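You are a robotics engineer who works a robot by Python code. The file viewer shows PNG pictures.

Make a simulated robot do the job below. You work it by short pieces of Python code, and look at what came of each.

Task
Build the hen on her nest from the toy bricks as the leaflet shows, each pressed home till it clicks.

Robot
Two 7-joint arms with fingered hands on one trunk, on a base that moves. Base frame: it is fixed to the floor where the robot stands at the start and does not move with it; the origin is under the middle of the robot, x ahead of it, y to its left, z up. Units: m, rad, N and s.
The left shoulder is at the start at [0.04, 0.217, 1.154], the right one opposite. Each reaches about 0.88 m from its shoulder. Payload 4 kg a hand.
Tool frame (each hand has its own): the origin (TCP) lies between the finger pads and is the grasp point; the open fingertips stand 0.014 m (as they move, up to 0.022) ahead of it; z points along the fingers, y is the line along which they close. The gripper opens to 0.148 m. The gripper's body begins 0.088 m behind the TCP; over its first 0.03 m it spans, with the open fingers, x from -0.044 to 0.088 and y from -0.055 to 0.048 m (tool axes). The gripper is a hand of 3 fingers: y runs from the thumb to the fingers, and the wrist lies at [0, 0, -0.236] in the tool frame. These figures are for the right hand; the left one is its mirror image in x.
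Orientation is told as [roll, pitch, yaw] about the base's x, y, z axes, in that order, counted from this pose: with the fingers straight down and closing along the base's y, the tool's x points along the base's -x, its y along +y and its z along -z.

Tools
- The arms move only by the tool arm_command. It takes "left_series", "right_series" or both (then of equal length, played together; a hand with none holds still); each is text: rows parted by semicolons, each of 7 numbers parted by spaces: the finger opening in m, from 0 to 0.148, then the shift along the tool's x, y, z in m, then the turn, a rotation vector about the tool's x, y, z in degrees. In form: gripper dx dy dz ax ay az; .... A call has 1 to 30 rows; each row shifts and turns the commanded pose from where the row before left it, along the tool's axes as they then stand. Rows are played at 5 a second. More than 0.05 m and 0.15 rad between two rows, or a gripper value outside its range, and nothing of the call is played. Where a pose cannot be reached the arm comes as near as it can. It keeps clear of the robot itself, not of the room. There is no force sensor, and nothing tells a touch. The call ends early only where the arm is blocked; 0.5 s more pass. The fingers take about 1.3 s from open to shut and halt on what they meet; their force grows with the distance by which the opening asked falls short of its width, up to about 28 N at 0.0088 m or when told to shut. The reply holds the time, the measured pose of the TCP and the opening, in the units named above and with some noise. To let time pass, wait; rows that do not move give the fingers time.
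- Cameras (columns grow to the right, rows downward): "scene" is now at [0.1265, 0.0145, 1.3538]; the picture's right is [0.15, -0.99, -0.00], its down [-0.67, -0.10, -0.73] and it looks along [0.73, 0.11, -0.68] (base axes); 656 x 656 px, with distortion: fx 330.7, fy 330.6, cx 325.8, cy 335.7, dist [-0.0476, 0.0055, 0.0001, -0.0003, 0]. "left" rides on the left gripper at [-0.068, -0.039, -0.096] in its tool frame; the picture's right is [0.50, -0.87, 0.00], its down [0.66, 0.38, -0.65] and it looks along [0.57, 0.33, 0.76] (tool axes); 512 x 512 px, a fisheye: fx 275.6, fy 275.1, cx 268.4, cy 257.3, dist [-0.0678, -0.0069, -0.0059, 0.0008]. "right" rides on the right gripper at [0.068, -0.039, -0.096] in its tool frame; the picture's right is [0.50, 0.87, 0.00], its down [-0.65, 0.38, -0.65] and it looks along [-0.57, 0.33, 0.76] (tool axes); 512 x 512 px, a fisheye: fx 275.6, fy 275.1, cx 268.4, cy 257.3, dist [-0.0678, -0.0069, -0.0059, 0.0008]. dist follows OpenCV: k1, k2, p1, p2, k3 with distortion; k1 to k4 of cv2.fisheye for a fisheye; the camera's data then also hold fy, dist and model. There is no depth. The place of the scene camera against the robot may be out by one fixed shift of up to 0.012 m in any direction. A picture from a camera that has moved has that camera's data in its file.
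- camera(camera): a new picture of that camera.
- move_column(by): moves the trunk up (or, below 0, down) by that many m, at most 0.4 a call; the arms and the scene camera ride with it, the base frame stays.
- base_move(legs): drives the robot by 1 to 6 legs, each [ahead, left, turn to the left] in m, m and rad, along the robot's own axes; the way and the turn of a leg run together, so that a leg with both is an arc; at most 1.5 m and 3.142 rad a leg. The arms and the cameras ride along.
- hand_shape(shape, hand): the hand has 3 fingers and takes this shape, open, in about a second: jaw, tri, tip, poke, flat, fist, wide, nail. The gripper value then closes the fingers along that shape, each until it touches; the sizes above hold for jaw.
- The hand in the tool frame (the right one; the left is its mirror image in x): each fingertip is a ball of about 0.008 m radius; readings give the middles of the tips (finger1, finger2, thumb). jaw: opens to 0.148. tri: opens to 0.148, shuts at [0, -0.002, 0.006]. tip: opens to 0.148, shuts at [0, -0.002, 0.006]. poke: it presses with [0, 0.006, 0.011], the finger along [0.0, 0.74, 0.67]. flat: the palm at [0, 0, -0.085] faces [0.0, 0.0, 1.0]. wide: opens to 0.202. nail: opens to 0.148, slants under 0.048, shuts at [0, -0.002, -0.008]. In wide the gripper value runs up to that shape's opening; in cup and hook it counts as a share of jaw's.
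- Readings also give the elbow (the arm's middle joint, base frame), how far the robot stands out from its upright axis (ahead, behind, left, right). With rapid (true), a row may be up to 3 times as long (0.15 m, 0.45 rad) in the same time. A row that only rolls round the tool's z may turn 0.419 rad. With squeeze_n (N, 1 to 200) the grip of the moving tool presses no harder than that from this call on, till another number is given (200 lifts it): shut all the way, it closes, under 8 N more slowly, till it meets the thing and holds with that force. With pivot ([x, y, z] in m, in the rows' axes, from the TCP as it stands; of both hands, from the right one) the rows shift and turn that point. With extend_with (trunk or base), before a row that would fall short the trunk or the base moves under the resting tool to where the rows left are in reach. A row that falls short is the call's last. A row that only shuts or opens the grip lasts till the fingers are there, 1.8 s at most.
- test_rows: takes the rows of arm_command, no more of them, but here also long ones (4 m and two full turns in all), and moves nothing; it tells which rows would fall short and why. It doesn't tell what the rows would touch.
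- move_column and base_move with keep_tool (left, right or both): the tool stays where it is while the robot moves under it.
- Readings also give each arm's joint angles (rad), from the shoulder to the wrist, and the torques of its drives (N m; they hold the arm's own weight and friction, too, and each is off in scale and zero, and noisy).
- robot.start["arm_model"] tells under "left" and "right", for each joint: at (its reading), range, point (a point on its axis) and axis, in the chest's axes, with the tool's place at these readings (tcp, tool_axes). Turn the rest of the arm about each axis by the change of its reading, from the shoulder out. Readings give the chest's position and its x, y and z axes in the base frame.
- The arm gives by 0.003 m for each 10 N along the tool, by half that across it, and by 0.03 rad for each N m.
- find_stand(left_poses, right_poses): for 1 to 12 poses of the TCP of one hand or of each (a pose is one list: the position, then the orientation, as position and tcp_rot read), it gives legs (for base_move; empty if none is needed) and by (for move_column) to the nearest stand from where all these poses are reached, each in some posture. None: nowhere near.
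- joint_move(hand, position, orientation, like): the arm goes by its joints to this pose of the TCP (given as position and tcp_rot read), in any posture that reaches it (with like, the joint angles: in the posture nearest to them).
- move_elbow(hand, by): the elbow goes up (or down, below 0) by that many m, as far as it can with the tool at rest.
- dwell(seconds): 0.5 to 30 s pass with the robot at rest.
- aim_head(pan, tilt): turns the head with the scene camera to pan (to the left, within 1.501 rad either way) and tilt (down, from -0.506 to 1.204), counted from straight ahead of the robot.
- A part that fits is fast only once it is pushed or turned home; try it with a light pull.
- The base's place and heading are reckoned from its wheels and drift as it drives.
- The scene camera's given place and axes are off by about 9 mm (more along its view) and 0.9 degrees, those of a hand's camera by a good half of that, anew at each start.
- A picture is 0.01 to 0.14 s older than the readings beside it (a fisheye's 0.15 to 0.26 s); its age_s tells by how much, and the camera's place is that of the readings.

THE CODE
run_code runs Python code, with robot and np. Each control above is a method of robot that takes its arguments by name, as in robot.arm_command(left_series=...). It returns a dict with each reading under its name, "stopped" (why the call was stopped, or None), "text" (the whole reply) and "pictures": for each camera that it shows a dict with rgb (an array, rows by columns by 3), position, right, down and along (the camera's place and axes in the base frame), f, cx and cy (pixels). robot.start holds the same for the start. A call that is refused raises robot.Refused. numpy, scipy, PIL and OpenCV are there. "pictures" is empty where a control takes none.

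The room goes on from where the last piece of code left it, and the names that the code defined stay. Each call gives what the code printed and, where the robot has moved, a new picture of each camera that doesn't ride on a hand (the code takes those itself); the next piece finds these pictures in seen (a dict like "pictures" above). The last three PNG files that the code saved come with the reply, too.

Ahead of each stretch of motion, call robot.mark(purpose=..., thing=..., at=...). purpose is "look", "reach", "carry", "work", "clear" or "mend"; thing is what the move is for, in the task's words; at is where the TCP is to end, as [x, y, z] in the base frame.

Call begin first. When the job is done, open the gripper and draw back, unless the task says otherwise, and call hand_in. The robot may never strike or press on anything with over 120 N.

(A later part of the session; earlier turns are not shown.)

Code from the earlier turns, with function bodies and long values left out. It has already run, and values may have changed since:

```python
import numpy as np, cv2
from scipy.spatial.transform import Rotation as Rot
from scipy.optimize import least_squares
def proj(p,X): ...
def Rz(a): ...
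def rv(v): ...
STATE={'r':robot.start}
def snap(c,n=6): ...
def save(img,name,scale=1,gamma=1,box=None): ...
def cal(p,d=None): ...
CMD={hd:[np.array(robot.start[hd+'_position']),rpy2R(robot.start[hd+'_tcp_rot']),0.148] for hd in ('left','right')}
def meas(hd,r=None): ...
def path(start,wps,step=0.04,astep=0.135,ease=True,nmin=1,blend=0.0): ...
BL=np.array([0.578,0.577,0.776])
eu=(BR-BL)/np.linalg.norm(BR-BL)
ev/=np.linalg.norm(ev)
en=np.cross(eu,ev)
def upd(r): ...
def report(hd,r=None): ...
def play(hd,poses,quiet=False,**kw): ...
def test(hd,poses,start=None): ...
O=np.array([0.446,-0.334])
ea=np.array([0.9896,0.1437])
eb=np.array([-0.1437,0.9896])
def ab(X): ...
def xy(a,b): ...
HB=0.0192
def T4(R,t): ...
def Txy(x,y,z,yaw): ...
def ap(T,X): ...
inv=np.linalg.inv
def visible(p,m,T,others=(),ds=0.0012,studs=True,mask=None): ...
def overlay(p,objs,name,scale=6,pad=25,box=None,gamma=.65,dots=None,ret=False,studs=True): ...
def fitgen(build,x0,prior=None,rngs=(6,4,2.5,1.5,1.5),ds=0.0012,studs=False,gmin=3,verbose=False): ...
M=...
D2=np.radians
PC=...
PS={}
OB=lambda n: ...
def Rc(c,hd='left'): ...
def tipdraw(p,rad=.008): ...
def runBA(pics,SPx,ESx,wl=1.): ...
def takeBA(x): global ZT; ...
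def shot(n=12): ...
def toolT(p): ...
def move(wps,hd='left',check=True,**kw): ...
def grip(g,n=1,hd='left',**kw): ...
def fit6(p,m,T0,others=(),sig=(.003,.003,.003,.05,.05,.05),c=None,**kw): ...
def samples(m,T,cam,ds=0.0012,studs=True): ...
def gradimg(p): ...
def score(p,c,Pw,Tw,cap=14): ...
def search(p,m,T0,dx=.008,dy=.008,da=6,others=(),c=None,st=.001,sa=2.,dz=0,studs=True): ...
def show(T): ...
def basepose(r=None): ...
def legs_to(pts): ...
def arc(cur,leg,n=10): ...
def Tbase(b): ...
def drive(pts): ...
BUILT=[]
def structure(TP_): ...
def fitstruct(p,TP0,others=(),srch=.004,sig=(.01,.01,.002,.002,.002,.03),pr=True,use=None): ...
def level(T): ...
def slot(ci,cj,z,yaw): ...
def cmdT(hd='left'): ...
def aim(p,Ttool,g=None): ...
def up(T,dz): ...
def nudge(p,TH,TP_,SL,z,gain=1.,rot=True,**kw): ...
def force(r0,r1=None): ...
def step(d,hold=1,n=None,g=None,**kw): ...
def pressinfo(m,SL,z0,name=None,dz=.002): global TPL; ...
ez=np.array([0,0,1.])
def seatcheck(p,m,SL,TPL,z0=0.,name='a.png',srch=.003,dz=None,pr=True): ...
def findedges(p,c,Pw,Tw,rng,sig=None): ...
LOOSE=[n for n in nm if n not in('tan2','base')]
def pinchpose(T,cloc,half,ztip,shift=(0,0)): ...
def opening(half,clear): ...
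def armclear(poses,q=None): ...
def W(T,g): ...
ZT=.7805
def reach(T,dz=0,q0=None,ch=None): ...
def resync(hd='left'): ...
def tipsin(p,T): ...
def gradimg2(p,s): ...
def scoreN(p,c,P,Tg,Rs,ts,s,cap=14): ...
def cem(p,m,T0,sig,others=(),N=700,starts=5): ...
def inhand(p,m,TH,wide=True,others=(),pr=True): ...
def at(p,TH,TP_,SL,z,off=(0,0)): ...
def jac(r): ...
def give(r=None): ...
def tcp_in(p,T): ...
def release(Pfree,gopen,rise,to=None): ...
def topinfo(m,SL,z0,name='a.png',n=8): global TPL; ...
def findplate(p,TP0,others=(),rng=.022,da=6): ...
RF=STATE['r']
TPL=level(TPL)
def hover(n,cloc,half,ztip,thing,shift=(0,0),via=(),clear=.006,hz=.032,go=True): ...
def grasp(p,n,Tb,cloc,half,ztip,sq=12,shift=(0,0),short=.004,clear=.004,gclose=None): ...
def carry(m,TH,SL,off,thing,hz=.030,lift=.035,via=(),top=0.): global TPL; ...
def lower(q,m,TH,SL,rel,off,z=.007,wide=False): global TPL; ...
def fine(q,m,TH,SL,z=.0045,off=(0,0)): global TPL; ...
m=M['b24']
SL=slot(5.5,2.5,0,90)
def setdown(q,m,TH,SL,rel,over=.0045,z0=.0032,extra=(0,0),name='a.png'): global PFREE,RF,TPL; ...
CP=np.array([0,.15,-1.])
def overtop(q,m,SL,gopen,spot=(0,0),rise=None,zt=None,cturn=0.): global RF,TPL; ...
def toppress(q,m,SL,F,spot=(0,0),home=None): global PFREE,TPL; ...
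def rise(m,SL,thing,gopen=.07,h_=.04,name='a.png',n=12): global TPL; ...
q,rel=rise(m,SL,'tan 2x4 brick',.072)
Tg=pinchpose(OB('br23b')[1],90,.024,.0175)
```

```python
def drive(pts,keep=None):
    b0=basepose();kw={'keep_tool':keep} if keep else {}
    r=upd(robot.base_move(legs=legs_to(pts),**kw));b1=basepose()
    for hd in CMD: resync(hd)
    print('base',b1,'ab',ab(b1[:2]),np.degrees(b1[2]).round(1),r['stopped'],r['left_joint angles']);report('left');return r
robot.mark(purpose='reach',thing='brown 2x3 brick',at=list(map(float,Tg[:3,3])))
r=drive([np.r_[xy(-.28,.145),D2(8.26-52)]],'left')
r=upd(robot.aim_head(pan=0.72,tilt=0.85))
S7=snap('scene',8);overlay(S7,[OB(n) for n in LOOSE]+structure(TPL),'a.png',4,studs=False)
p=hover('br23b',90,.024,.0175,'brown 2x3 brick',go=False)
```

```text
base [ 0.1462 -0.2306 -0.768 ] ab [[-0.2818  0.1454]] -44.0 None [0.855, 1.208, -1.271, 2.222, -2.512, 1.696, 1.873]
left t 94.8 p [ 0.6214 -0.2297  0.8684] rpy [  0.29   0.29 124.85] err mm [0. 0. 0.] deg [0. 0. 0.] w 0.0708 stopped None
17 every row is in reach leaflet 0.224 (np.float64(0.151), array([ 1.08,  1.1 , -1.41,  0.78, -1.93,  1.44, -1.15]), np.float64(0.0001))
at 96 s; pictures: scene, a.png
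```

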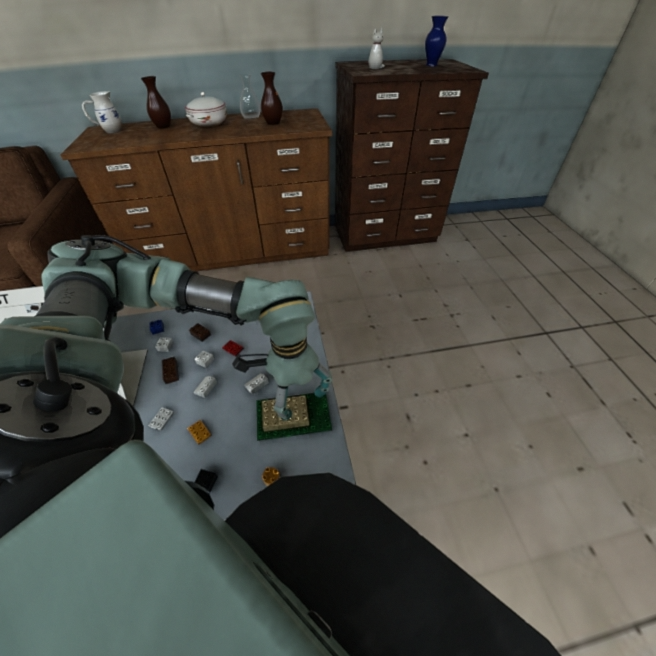

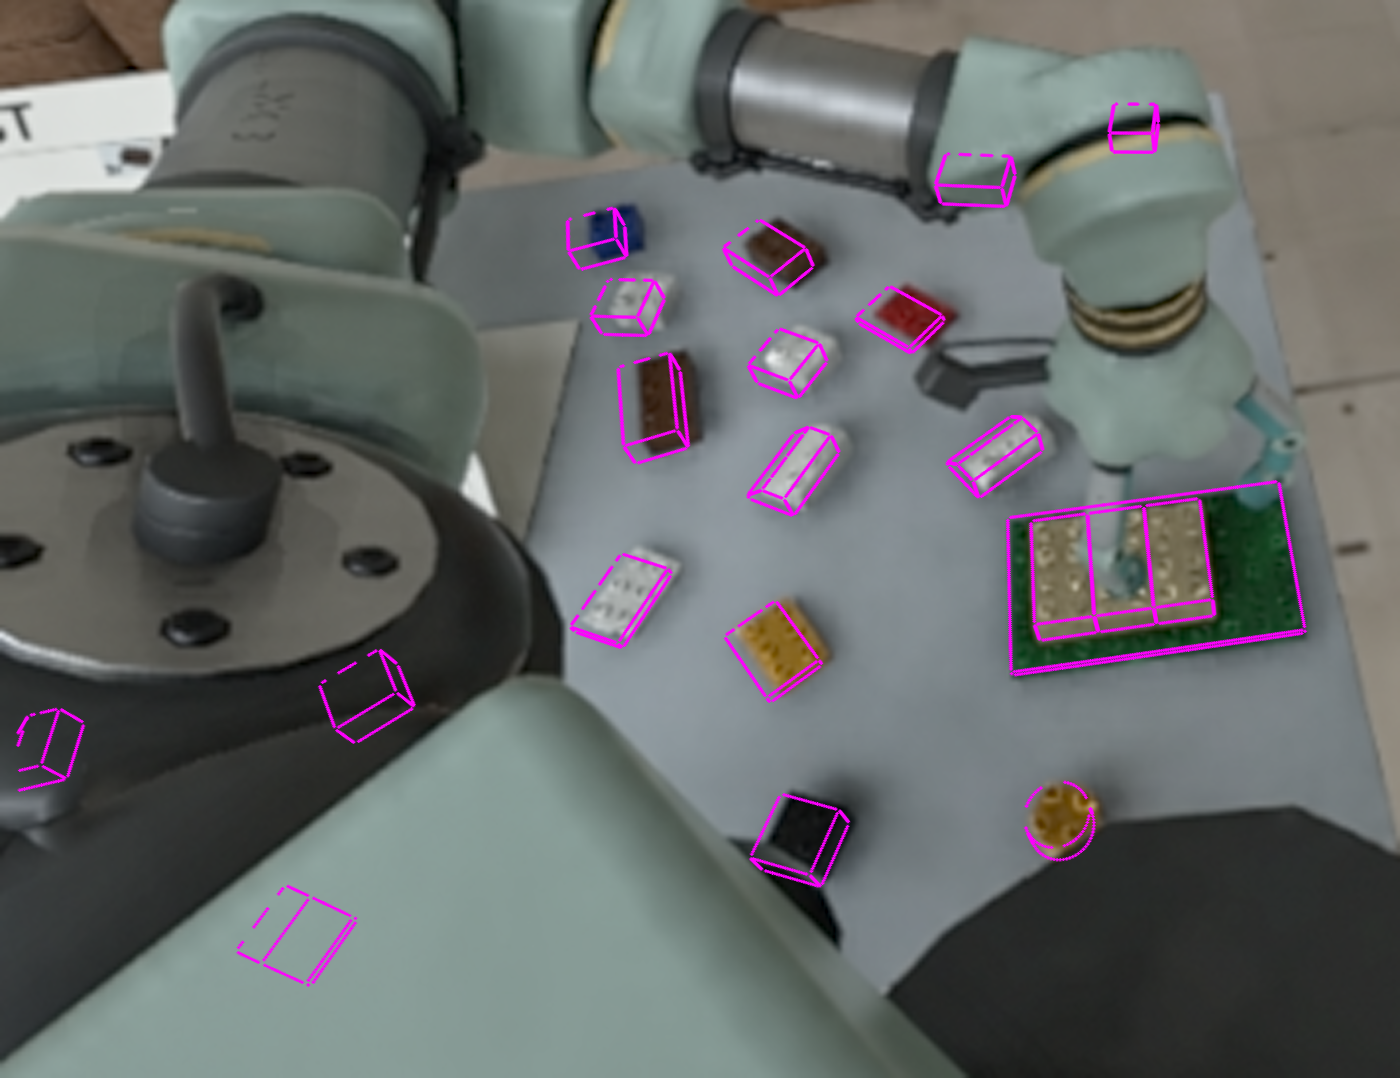

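```python
def locate(p,n,dx=.006,da=6,name='a.png',z=None,others=()):
    m,T=OB(n);c=cal(p);P,Tg,K=visible(p,m,T,others,.002);g=np.arange(-dx,dx+1e-6,.001);best=(-9,None)
    for a in np.arange(-da,da+.1,2.):
        Tn=np.array([T@Txy(x,y,0,D2(a)) for x in g for y in g]);s=scoreN(p,c,P,Tg,Tn[:,:3,:3],Tn[:,:3,3],1.2)
        if s.max()>best[0]:best=(s.max(),Tn[s.argmax()])
    s,Ts=best
    xx,info=fitgen(lambda x:[(p,c,[(m,Txy(x[0],x[1],x[3],x[2]),1)]+[(a,b,0) for a,b in others])],[Ts[0,3],Ts[1,3],np.arctan2(Ts[1,0],Ts[0,0]),ZT],lambda x:np.array([(x[3]-ZT)/.001]),rngs=(3,2,1.5,1.2),studs=True)
    d=xx[:2]-PS[n][:2];PS[n]=xx[:3].copy();T=Txy(xx[0],xx[1],xx[3],xx[2]);print(n,'score %.1f'%s,'moved',(d*1000).round(1),show(T),info['n'],info['inl'])
    if name:overlay(p,[(m,T)],name,5,45,dots=tipdraw(p,.008),gamma=.5)
    return T
ZT=.780
q=shot();TPL=level(fitstruct(q,TPL,srch=.007))
for n in ('ws2',):locate(q,n,.012,6,None)
```

```text
plate (array([ 620.63, -216.43,  787.05]), array([  0.03,   0.02, -84.7 ])) n 1673 med 0.13 inl 0.9
ws2 score 9.8 moved [  2.4 -11.7] (array([ 708.01, -128.46,  779.97]), array([ 0.  ,  0.  , 40.37])) 264 0.89
at 96 s; pictures: none, as the robot has not moved
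```

```python
p=hover('br23b',90,.024,.0175,'brown 2x3 brick')
if p is not None: LH1=p;Tb=locate(p,'br23b',.014)
```

```text
17 every row is in reach leaflet 0.224 (np.float64(0.151), array([ 1.07,  1.1 , -1.41,  0.78, -1.93,  1.44, -1.15]), np.float64(0.0001))
left t 100.8 p [ 0.9201 -0.0801  0.8354] rpy [ 0.11 -0.11 23.26] err mm [ 0.41  0.75 -0.1 ] deg [ 0.15 -0.06 -0.11] w 0.0708 stopped None
[1.054, 1.112, -1.365, 0.808, -1.972, 1.452, -1.14]
br23b score 5.4 moved [  0.1 -16.2] (array([938.13, -99.16, 778.73]), array([ 0.  ,  0.  , 81.69])) 265 0.96
at 101 s; pictures: scene, a.png
```

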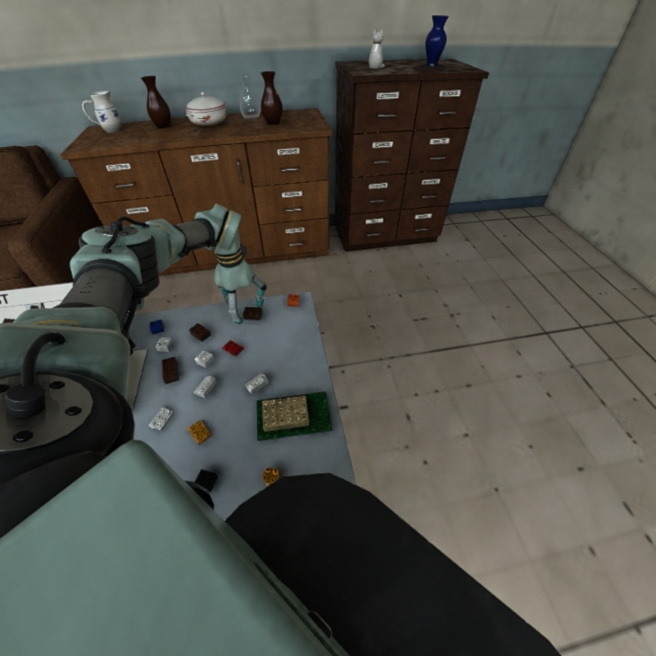

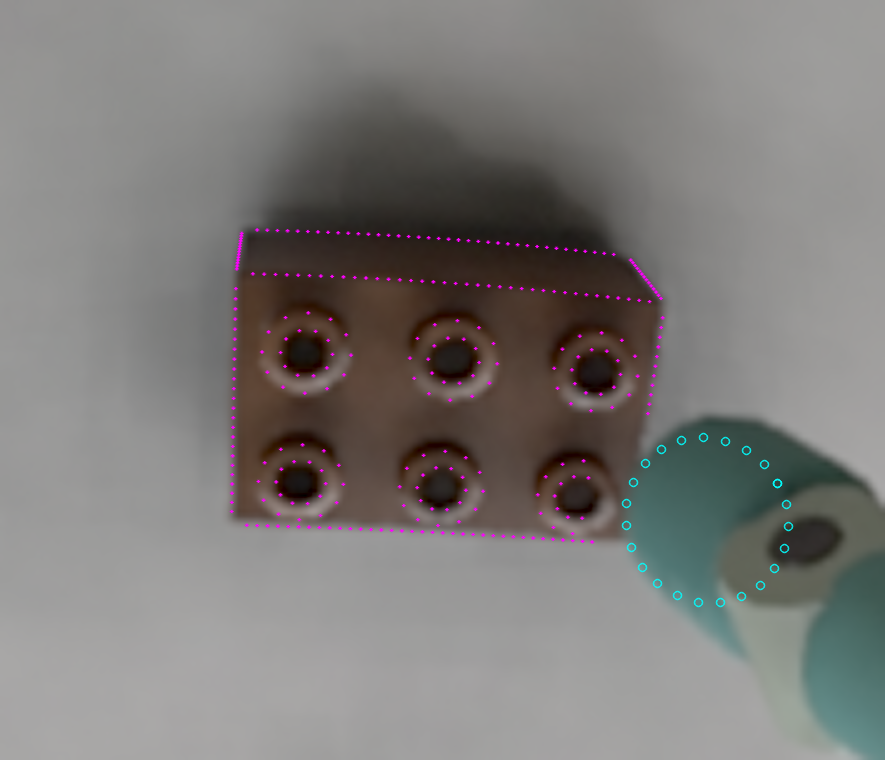

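```python
def shiftmap(A,B,skip=()):
    "rigid planar map correction that takes points A to B"
    global BL,eu,ev,en,O,ea,eb
    A=np.array(A);B=np.array(B);a=A-A.mean(0);b=B-B.mean(0);th=np.arctan2((a[:,0]*b[:,1]-a[:,1]*b[:,0]).sum(),(a*b).sum()) if len(A)>1 else 0.
    R=Rz(th);t=np.r_[B.mean(0),0]-R@np.r_[A.mean(0),0]
    for n in LOOSE:
        if n not in skip: PS[n]=np.r_[(R@np.r_[PS[n][:2],0]+t)[:2],PS[n][2]+th]
    BL=R@BL+t;eu,ev,en=R@eu,R@ev,R@en;O=(R@np.r_[O,0]+t)[:2];ea,eb=R[:2,:2]@ea,R[:2,:2]@eb;print('map turned',np.degrees(th).round(2));return T4(R,t)
_=shiftmap([PS['ws2'][:2]-[.0024,-.0117],PS['br23b'][:2]-[.0001,-.0162]],[PS['ws2'][:2],PS['br23b'][:2]],('ws2','br23b'))
def grasp(p,n,Tb,cloc,half,ztip,sq=10,shift=(0,0),short=.004,clear=.004,gclose=None):
    m=M[PC[n][0]];Tg=pinchpose(Tb,cloc,half,ztip,shift);w=aim(p,Tg,opening(half,clear))
    lat=np.linalg.norm((w[0]-CMD['left'][0])[:2]);h_=.014 if lat<.004 else .024
    pp=path(CMD['left'],[(w[0]+[0,0,h_],w[1],CMD['left'][2])],step=.012,ease=False);pp+=path(pp[-1],[w],step=.009,ease=False);play('left',pp+[pp[-1]],quiet=True)
    q=shot(8);Tb=locate(q,n,.003,0,None);tips=np.array(tipsin(q,Tb));print(' tips before closing',tips.tolist())
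    Tg=pinchpose(Tb,cloc,half,ztip,shift);w=aim(q,Tg);d=w[0]-CMD['left'][0];print(' rest mm',(d*1000).round(1))
    P_,R,g=CMD['left'];gc=2*((half+.0053)/np.cos(D2(30))-.008)-short-.006 if gclose is None else gclose;pp=[]
    if np.linalg.norm(d)>.0013: P_=P_+d;pp=[(P_,R,g)]*2
    play('left',pp+[(P_,R,gc)]*2,squeeze_n=sq);print(STATE['r']['left_fingertips'])
    q=shot(8);TH0=inv(Tg)@Tb;TH=inhand(q,m,TH0)
    overlay(q,[(m,toolT(q)@TH)],'b.png',4,50,dots=tipdraw(q,.008),gamma=.55);LOOSE.remove(n)
    yaw=np.arctan2(Tb[1,0],Tb[0,0])+D2(cloc);TH0=inv(Tg)@Txy(.002*np.cos(yaw),.002*np.sin(yaw),.001,0)@Tb
    return TH0
TH=grasp(LH1,'br23b',Tb,90,.024,.0175)
```

```text
map turned -1.02
br23b score 8.2 moved [0.4 1.5] (array([938.52, -97.66, 777.78]), array([ 0.  ,  0.  , 81.11])) 257 0.88
 tips before closing [[33.7, 0.9, 16.8], [-3.7, 61.8, 18.2], [-38.4, -0.0, 17.9]]
 rest mm [ 3.1  2.8 -0.3]
left t 104.2 p [ 0.9187 -0.0958  0.8006] rpy [-0.17  0.52 21.6 ] err mm [-2.62 -2.55 -0.91] deg [-0.24  0.33 -0.06] w 0.0484 stopped None
[[-0.0271, 0.0201, 0.0057], [0.0166, 0.0097, 0.0014], [0.0, -0.0325, 0.0044]]
score 8.7 n 220 med 0.153 inl 0.93 sd deg [0.4  0.52 0.34] 
 tips in piece [[30.0, -1.5, 16.2], [1.9, 33.7, 19.2], [-29.2, 0.5, 17.3]] world (array([933.53, -96.16, 779.52]), array([ 2.31,  0.52, 86.25]))
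at 104 s; pictures: scene, b.png
```

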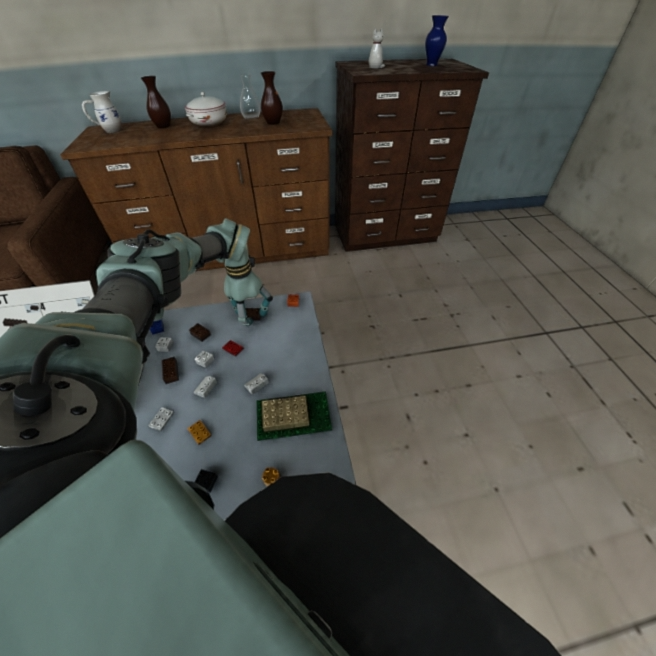

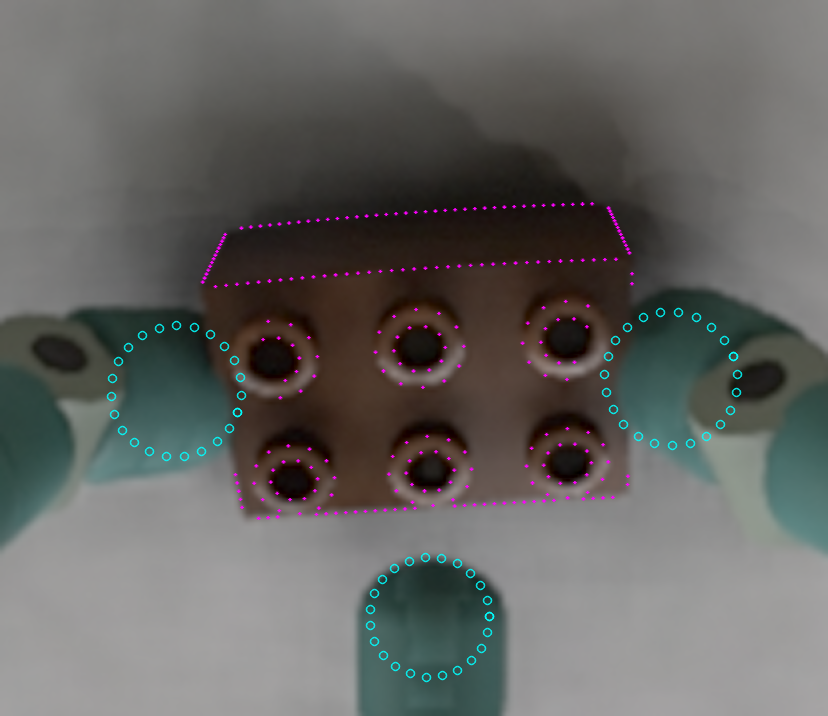

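```python
m=M['b23'];SL=slot(2,2.5,HB,180)
q,TH,rel=carry(m,TH,SL,(0,0),'brown 2x3 brick',hz=.02,lift=.04)
```

```text
13 every row is in reach leaflet 0.215 (np.float64(0.143), array([ 0.85,  1.32, -1.43,  2.29, -2.53,  1.52,  0.41]), np.float64(0.0))
left t 107.7 p [ 0.6002 -0.1783  0.8482] rpy [-0.06  0.   35.24] err mm [-0.33 -0.18 -0.55] deg [-0.05 -0.03 -0.06] w 0.0484 stopped None
[0.887, 1.332, -1.477, 2.304, -2.531, 1.503, 0.426] [[-0.0276, 0.0171, 0.0062], [0.0166, 0.0097, 0.0014], [-0.0003, -0.0329, 0.0055]]
score 9.5 n 228 med 0.187 inl 0.92 sd deg [0.32 0.51 0.29] 
 tips in piece [[28.5, 0.1, 16.3], [0.9, 35.5, 20.4], [-28.5, 0.2, 17.3]] world (array([ 617.59, -177.46,  824.01]), array([ 1.37, -0.27, 96.69]))
plate (array([ 620.21, -214.78,  784.5 ]), array([ -0.01,  -0.02, -84.53])) n 987 med 0.11 inl 0.93
piece in its slot: mm, deg (array([-2.61, -0.94, 20.32]), array([ 1.36, -0.29,  1.21]))
at 108 s; pictures: scene, a.png
```

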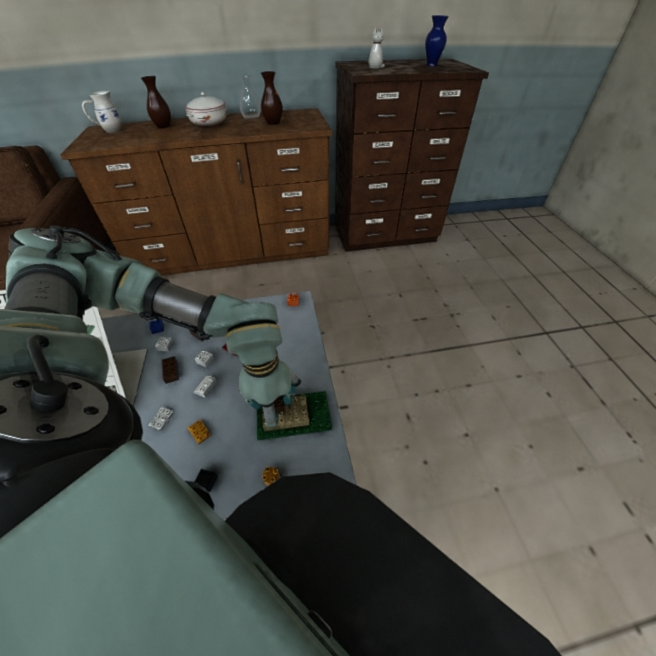

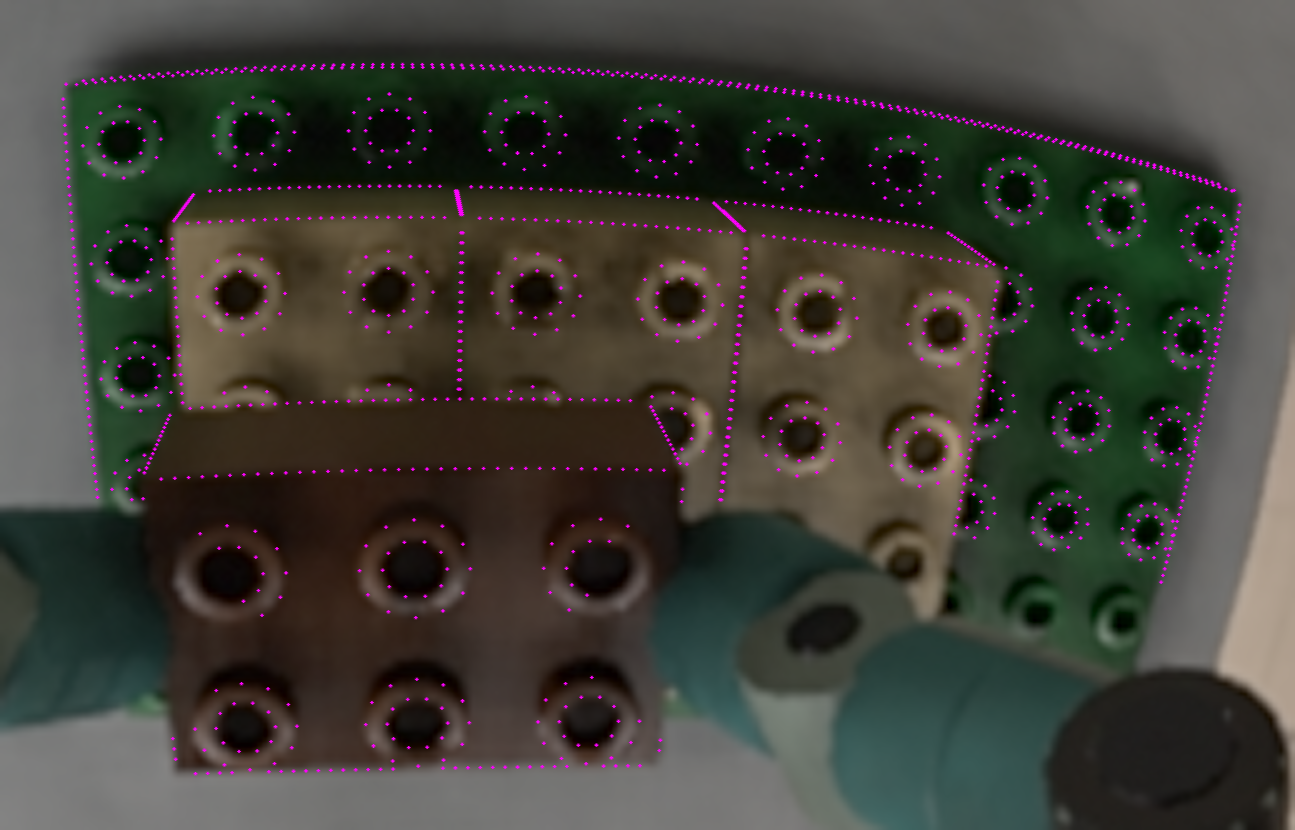

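```python
def at(p,TH,TP_,SL,z,off=(0,0),tg=.6):
    Tw=toolT(p)@TH;Ts=level(TP_)@SL@Txy(off[0],off[1],z,0);tilt=Rot.from_matrix(level(Tw)[:3,:3].T@Tw[:3,:3]).as_rotvec()
    return aim(p,Ts@T4(rv(tilt*(1-tg)),[0,0,0])@inv(TH))
q,TH,rel=lower(q,m,TH,SL,rel,(0,0),.0065)
if np.abs(rel[:2,3]).max()>.0009 or rel[2,3]>.0085: q,TH,rel=fine(q,m,TH,SL)
```

```text
left t 108.6 p [ 0.598  -0.1757  0.8357] rpy [-0.29 -0.46 34.09] err mm [-0.98 -0.43  0.98] deg [0.1  0.29 0.01] w 0.0484 stopped None
score 8.8 n 229 med 0.164 inl 0.93 sd deg [0.39 0.61 0.38] 
 tips in piece [[28.5, -0.0, 16.4], [1.1, 35.5, 20.6], [-28.5, 0.4, 16.9]] world (array([ 615.45, -175.3 ,  814.05]), array([ 0.22,  0.25, 95.99]))
plate (array([ 618.62, -215.53,  785.81]), array([ -0.01,  -0.05, -84.72])) n 966 med 0.126 inl 0.91
piece in its slot: mm, deg (array([ 0.33, -0.54,  9.07]), array([0.21, 0.2 , 0.71]))
left t 109.5 p [ 0.5994 -0.1751  0.8295] rpy [-0.4  -0.8  33.63] err mm [ 0.99  0.43 -0.64] deg [0.04 0.06 0.26] w 0.0484 stopped None
score 8.6 n 225 med 0.163 inl 0.96 sd deg [0.39 0.51 0.33] 
 tips in piece [[28.5, 0.5, 15.5], [0.6, 35.8, 18.5], [-28.5, 0.3, 15.7]] world (array([ 613.67, -175.15,  808.48]), array([ 1.53,  0.66, 94.84]))
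plate (array([ 618.59, -215.03,  785.06]), array([  0.01,  -0.05, -84.51])) n 990 med 0.128 inl 0.9
piece in its slot: mm, deg (array([0.15, 1.08, 4.25]), array([ 1.54,  0.61, -0.65]))
at 110 s; pictures: scene, a.png
```

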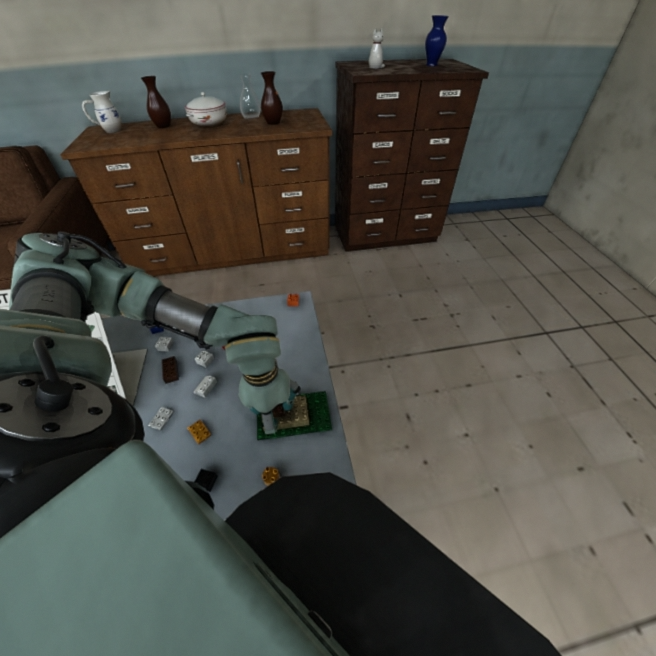

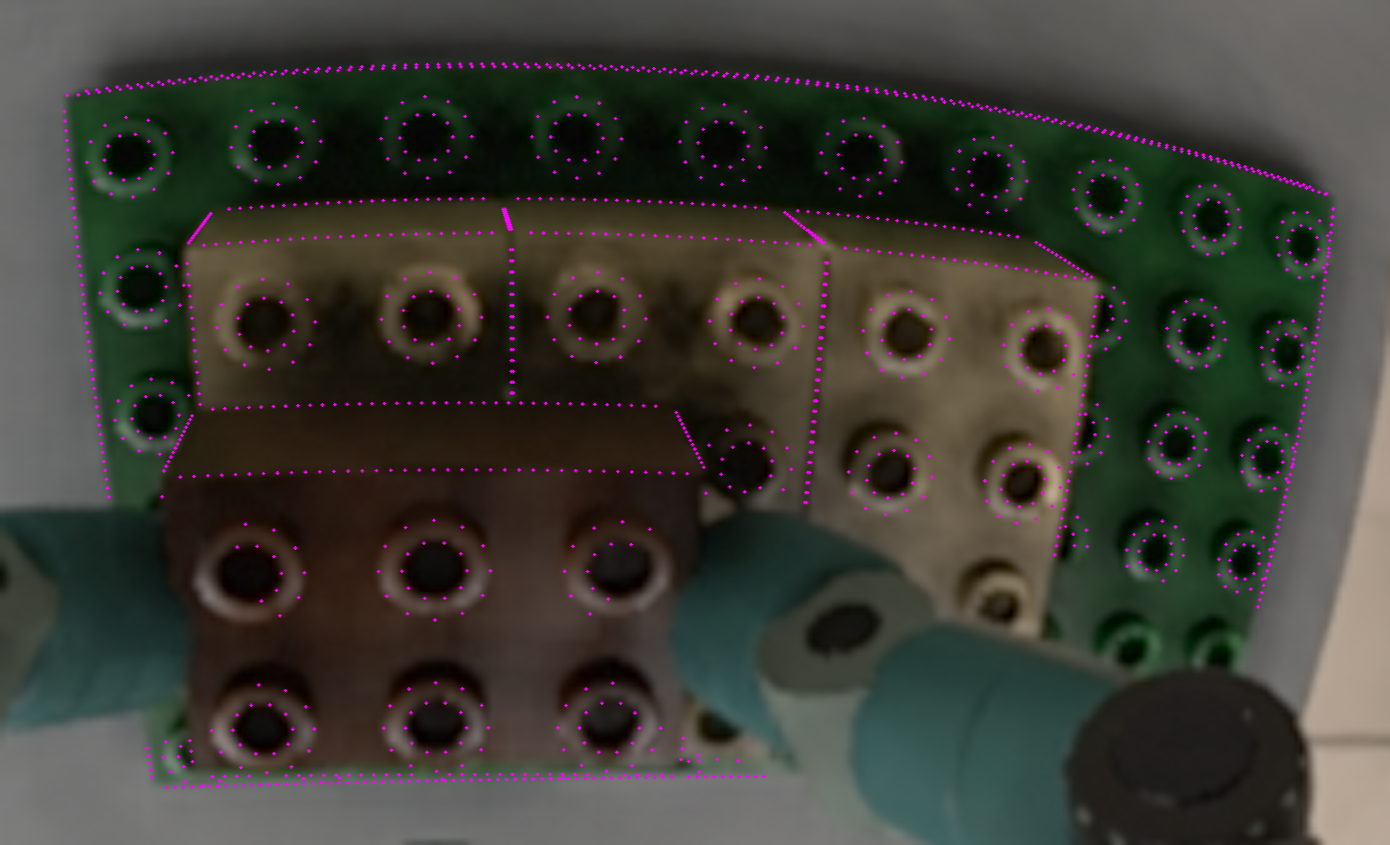

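```python
robot.mark(purpose='work',thing='brown 2x3 brick',at=list(map(float,meas('left')[0]-[0,0,.001])))
rel[1,3]=.0007
q,TH,rel=setdown(q,m,TH,SL,rel,over=.004)
```

```text
left t 110.3 p [ 0.5988 -0.1767  0.8292] rpy [-0.69 -1.03 33.69] err mm [-0.32 -1.69  4.11] deg [-0.08 -0.29  0.31] w 0.0486 stopped None
F [-1.  -0.1  9.8] [[-0.0279, 0.018, 0.0046], [0.0166, 0.0097, 0.0014], [-0.0009, -0.0325, 0.0048]]
score 8.2 n 219 med 0.16 inl 0.85 sd deg [0.41 0.53 0.33] 
 tips in piece [[29.4, 0.3, 15.4], [1.1, 35.8, 15.2], [-27.9, 0.3, 14.8]] world (array([ 613.8 , -175.38,  810.29]), array([ 3.98,  0.67, 95.47]))
plate (array([ 618.73, -215.06,  786.77]), array([  0.02,  -0.07, -84.6 ])) n 974 med 0.143 inl 0.9
piece in its slot: mm, deg (array([-0.06,  1.17,  4.37]), array([4.  , 0.6 , 0.06]))
at 110 s; pictures: scene, a.png
```

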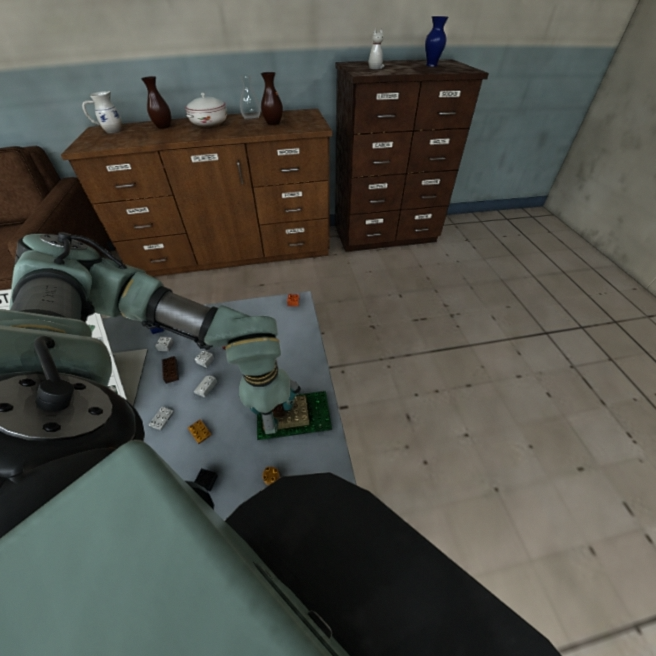

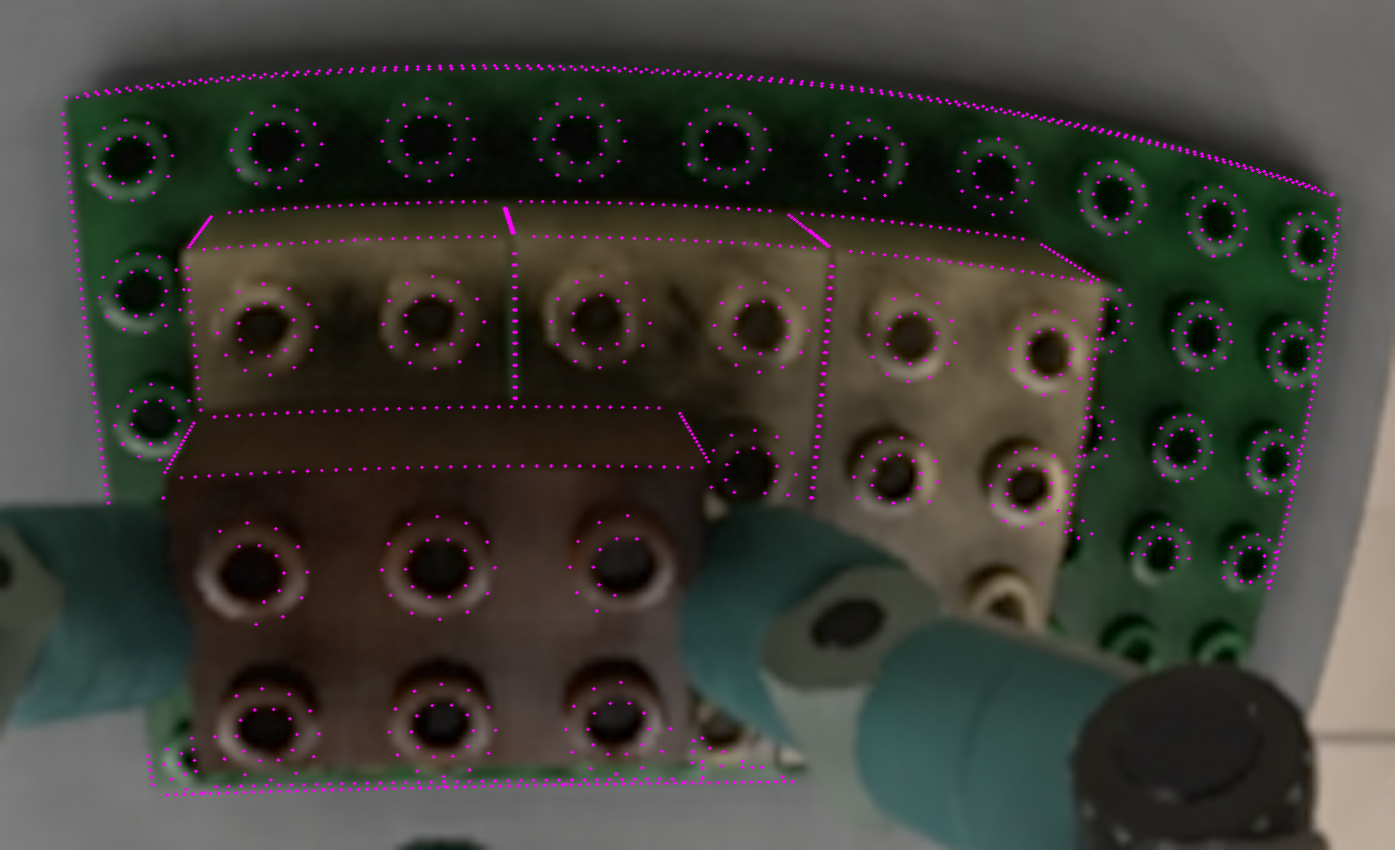

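```python
def fitstuds(p,m,T0,others=(),drop=None,sig=(.003,.003,.003,.05,.05,.05),rngs=(2,1.5,1.2,1.2)):
    c=cal(p);T=T0.copy();ctr=np.array([0,0,m['H']/2]);x=np.zeros(6)
    def TT(x): R=rv(x[3:]);return T0@T4(R,x[:3]+ctr-R@ctr)
    for rng in rngs:
        T=TT(x);P,Tg,K=visible(p,m,T,others,.0012)
        if drop is not None: k=~drop(P,K);P,Tg,K=P[k],Tg[k],K[k]
        e,n,g=findedges(p,c,ap(T,P),Tg@T[:3,:3].T,rng);w=np.clip((g-1.5)/5,0,1)*np.array([1,.8,.6,.8])[K]
        f=lambda x:((proj(c,ap(TT(x),P))-e)*n).sum(1)*w
        x=least_squares(lambda x:np.r_[np.sign(f(x))*.35*np.sqrt(np.log1p((f(x)/.35)**2))/.6,x/np.array(sig)],x,x_scale='jac').x
    return TT(x),np.median(np.abs(f(x)))
far=lambda P,K:(K<2)&(P[:,1]>.015)
for T0 in (TPL@up(SL,.0033),TPL@SL@rel):
    T,md=fitstuds(q,m,T0,structure(TPL),far);print(show(inv(TPL@SL)@T),md)
overlay(q,[(m,TPL@up(SL,.0033))],'a.png',9,20,gamma=.45)
overlay(q,[(m,T)],'b.png',9,20,gamma=.45)
```

```text
(array([-0.05,  0.34,  2.86]), array([ 0.47,  0.91, -0.06])) 0.21605469508956288
(array([-0.06,  0.41,  2.89]), array([ 0.68,  0.95, -0.08])) 0.2280783050960024
at 110 s; pictures: a.png, b.png
```

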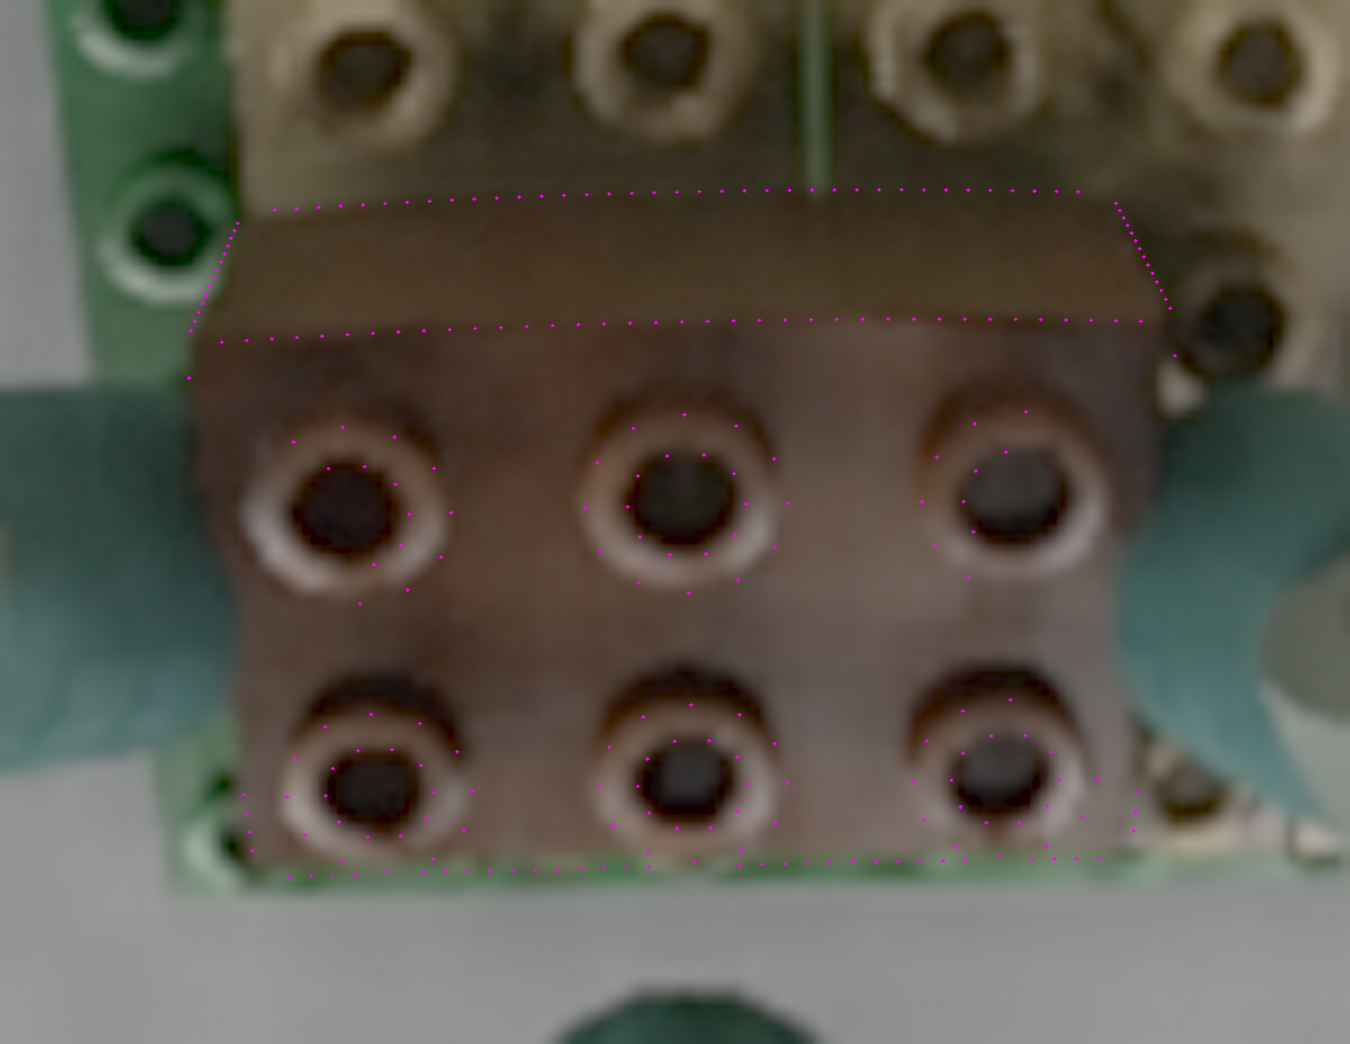

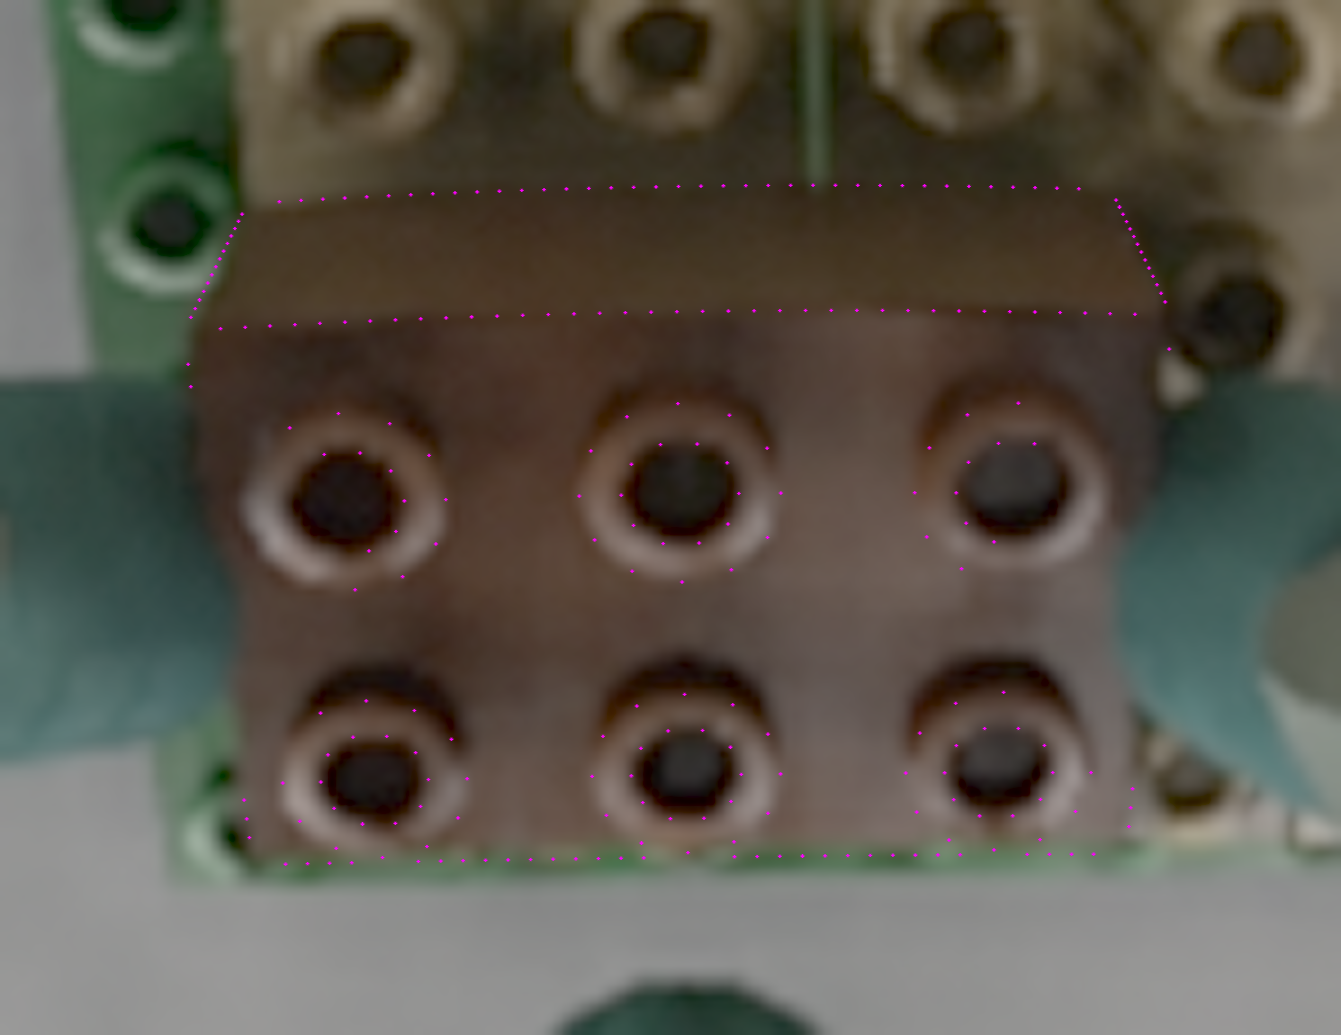

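```python
from scipy.spatial import cKDTree
def fit6(p,m,T0,others=(),sig=(.003,.003,.003,.05,.05,.05),rngs=(2.5,1.8,1.2,1.2),c=None):
    c=cal(p);ctr=np.array([0,0,m['H']/2]);x=np.zeros(6)
    def TT(x): R=rv(x[3:]);return T0@T4(R,x[:3]+ctr-R@ctr)
    U=[]
    for j,(mo,To) in enumerate(others):
        P,Tg,K=visible(p,mo,To,[o for k,o in enumerate(others) if k!=j]+[(m,T0)],.0006,False)
        if len(P):U.append(proj(c,ap(To,P)))
    tree=cKDTree(np.vstack(U)) if U else None
    for rng in rngs:
        T=TT(x);P,Tg,K=visible(p,m,T,others,.0012);e,n,g=findedges(p,c,ap(T,P),Tg@T[:3,:3].T,rng);w=np.clip((g-1.5)/6,0,1)*np.array([1,.8,.5,.8])[K]
        if tree is not None: w=w*np.where((tree.query(proj(c,ap(T,P)))[0]<3.2)&(K<2),.15,1)
        k=w>0;P,e,n,w=P[k],e[k],n[k],w[k]
        f=lambda x:((proj(c,ap(TT(x),P))-e)*n).sum(1)*w
        def rs(x): r=f(x);return np.r_[np.sign(r)*.35*np.sqrt(np.log1p((r/.35)**2))/.6,x/np.array(sig)]
        sol=least_squares(rs,x,x_scale='jac');x=sol.x
    r=f(x);return TT(x),x,dict(n=len(r),med=round(float(np.median(np.abs(r))),3),inl=round(float((np.abs(r)<.5).mean()),2),sd=np.sqrt(np.diag(np.linalg.pinv(sol.jac.T@sol.jac))))
q=overtop(q,m,SL,opening(.024,.003),(0,0))
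q=toppress(q,m,SL,44,(0,0))
save(q['rgb'],'b.png',5,.5,(150,100,400,330))
```

```text
left t 114.5 p [ 0.6151 -0.1747  0.8515] rpy [ 0.    0.06 35.18] err mm [-0.64 -0.14 -0.62] deg [-0.03  0.05 -0.22] w 0.0002 stopped None
plate (array([ 620.19, -214.07,  786.42]), array([ -0.01,  -0.04, -84.29])) n 998 med 0.123 inl 0.9
tips in slot [[5.4, -2.4, 40.9], [-0.6, 6.7, 40.0], [-5.4, -3.1, 40.5]]
left t 116.4 p [ 0.614  -0.1759  0.8414] rpy [-0.17  0.23 35.01] err mm [-2.12 -4.83 15.93] deg [-0.27  0.09 -0.4 ] w 0.0002 stopped None
plate (array([ 619.94, -213.77,  785.41]), array([ -0.01,  -0.04, -84.28])) n 985 med 0.127 inl 0.9
F [-7.7  2.7 45.3] tips in slot [[5.8, 0.1, 29.9], [-0.1, 8.3, 32.6], [-5.2, -0.3, 28.5]]
at 116 s; pictures: scene, a.png, b.png
```

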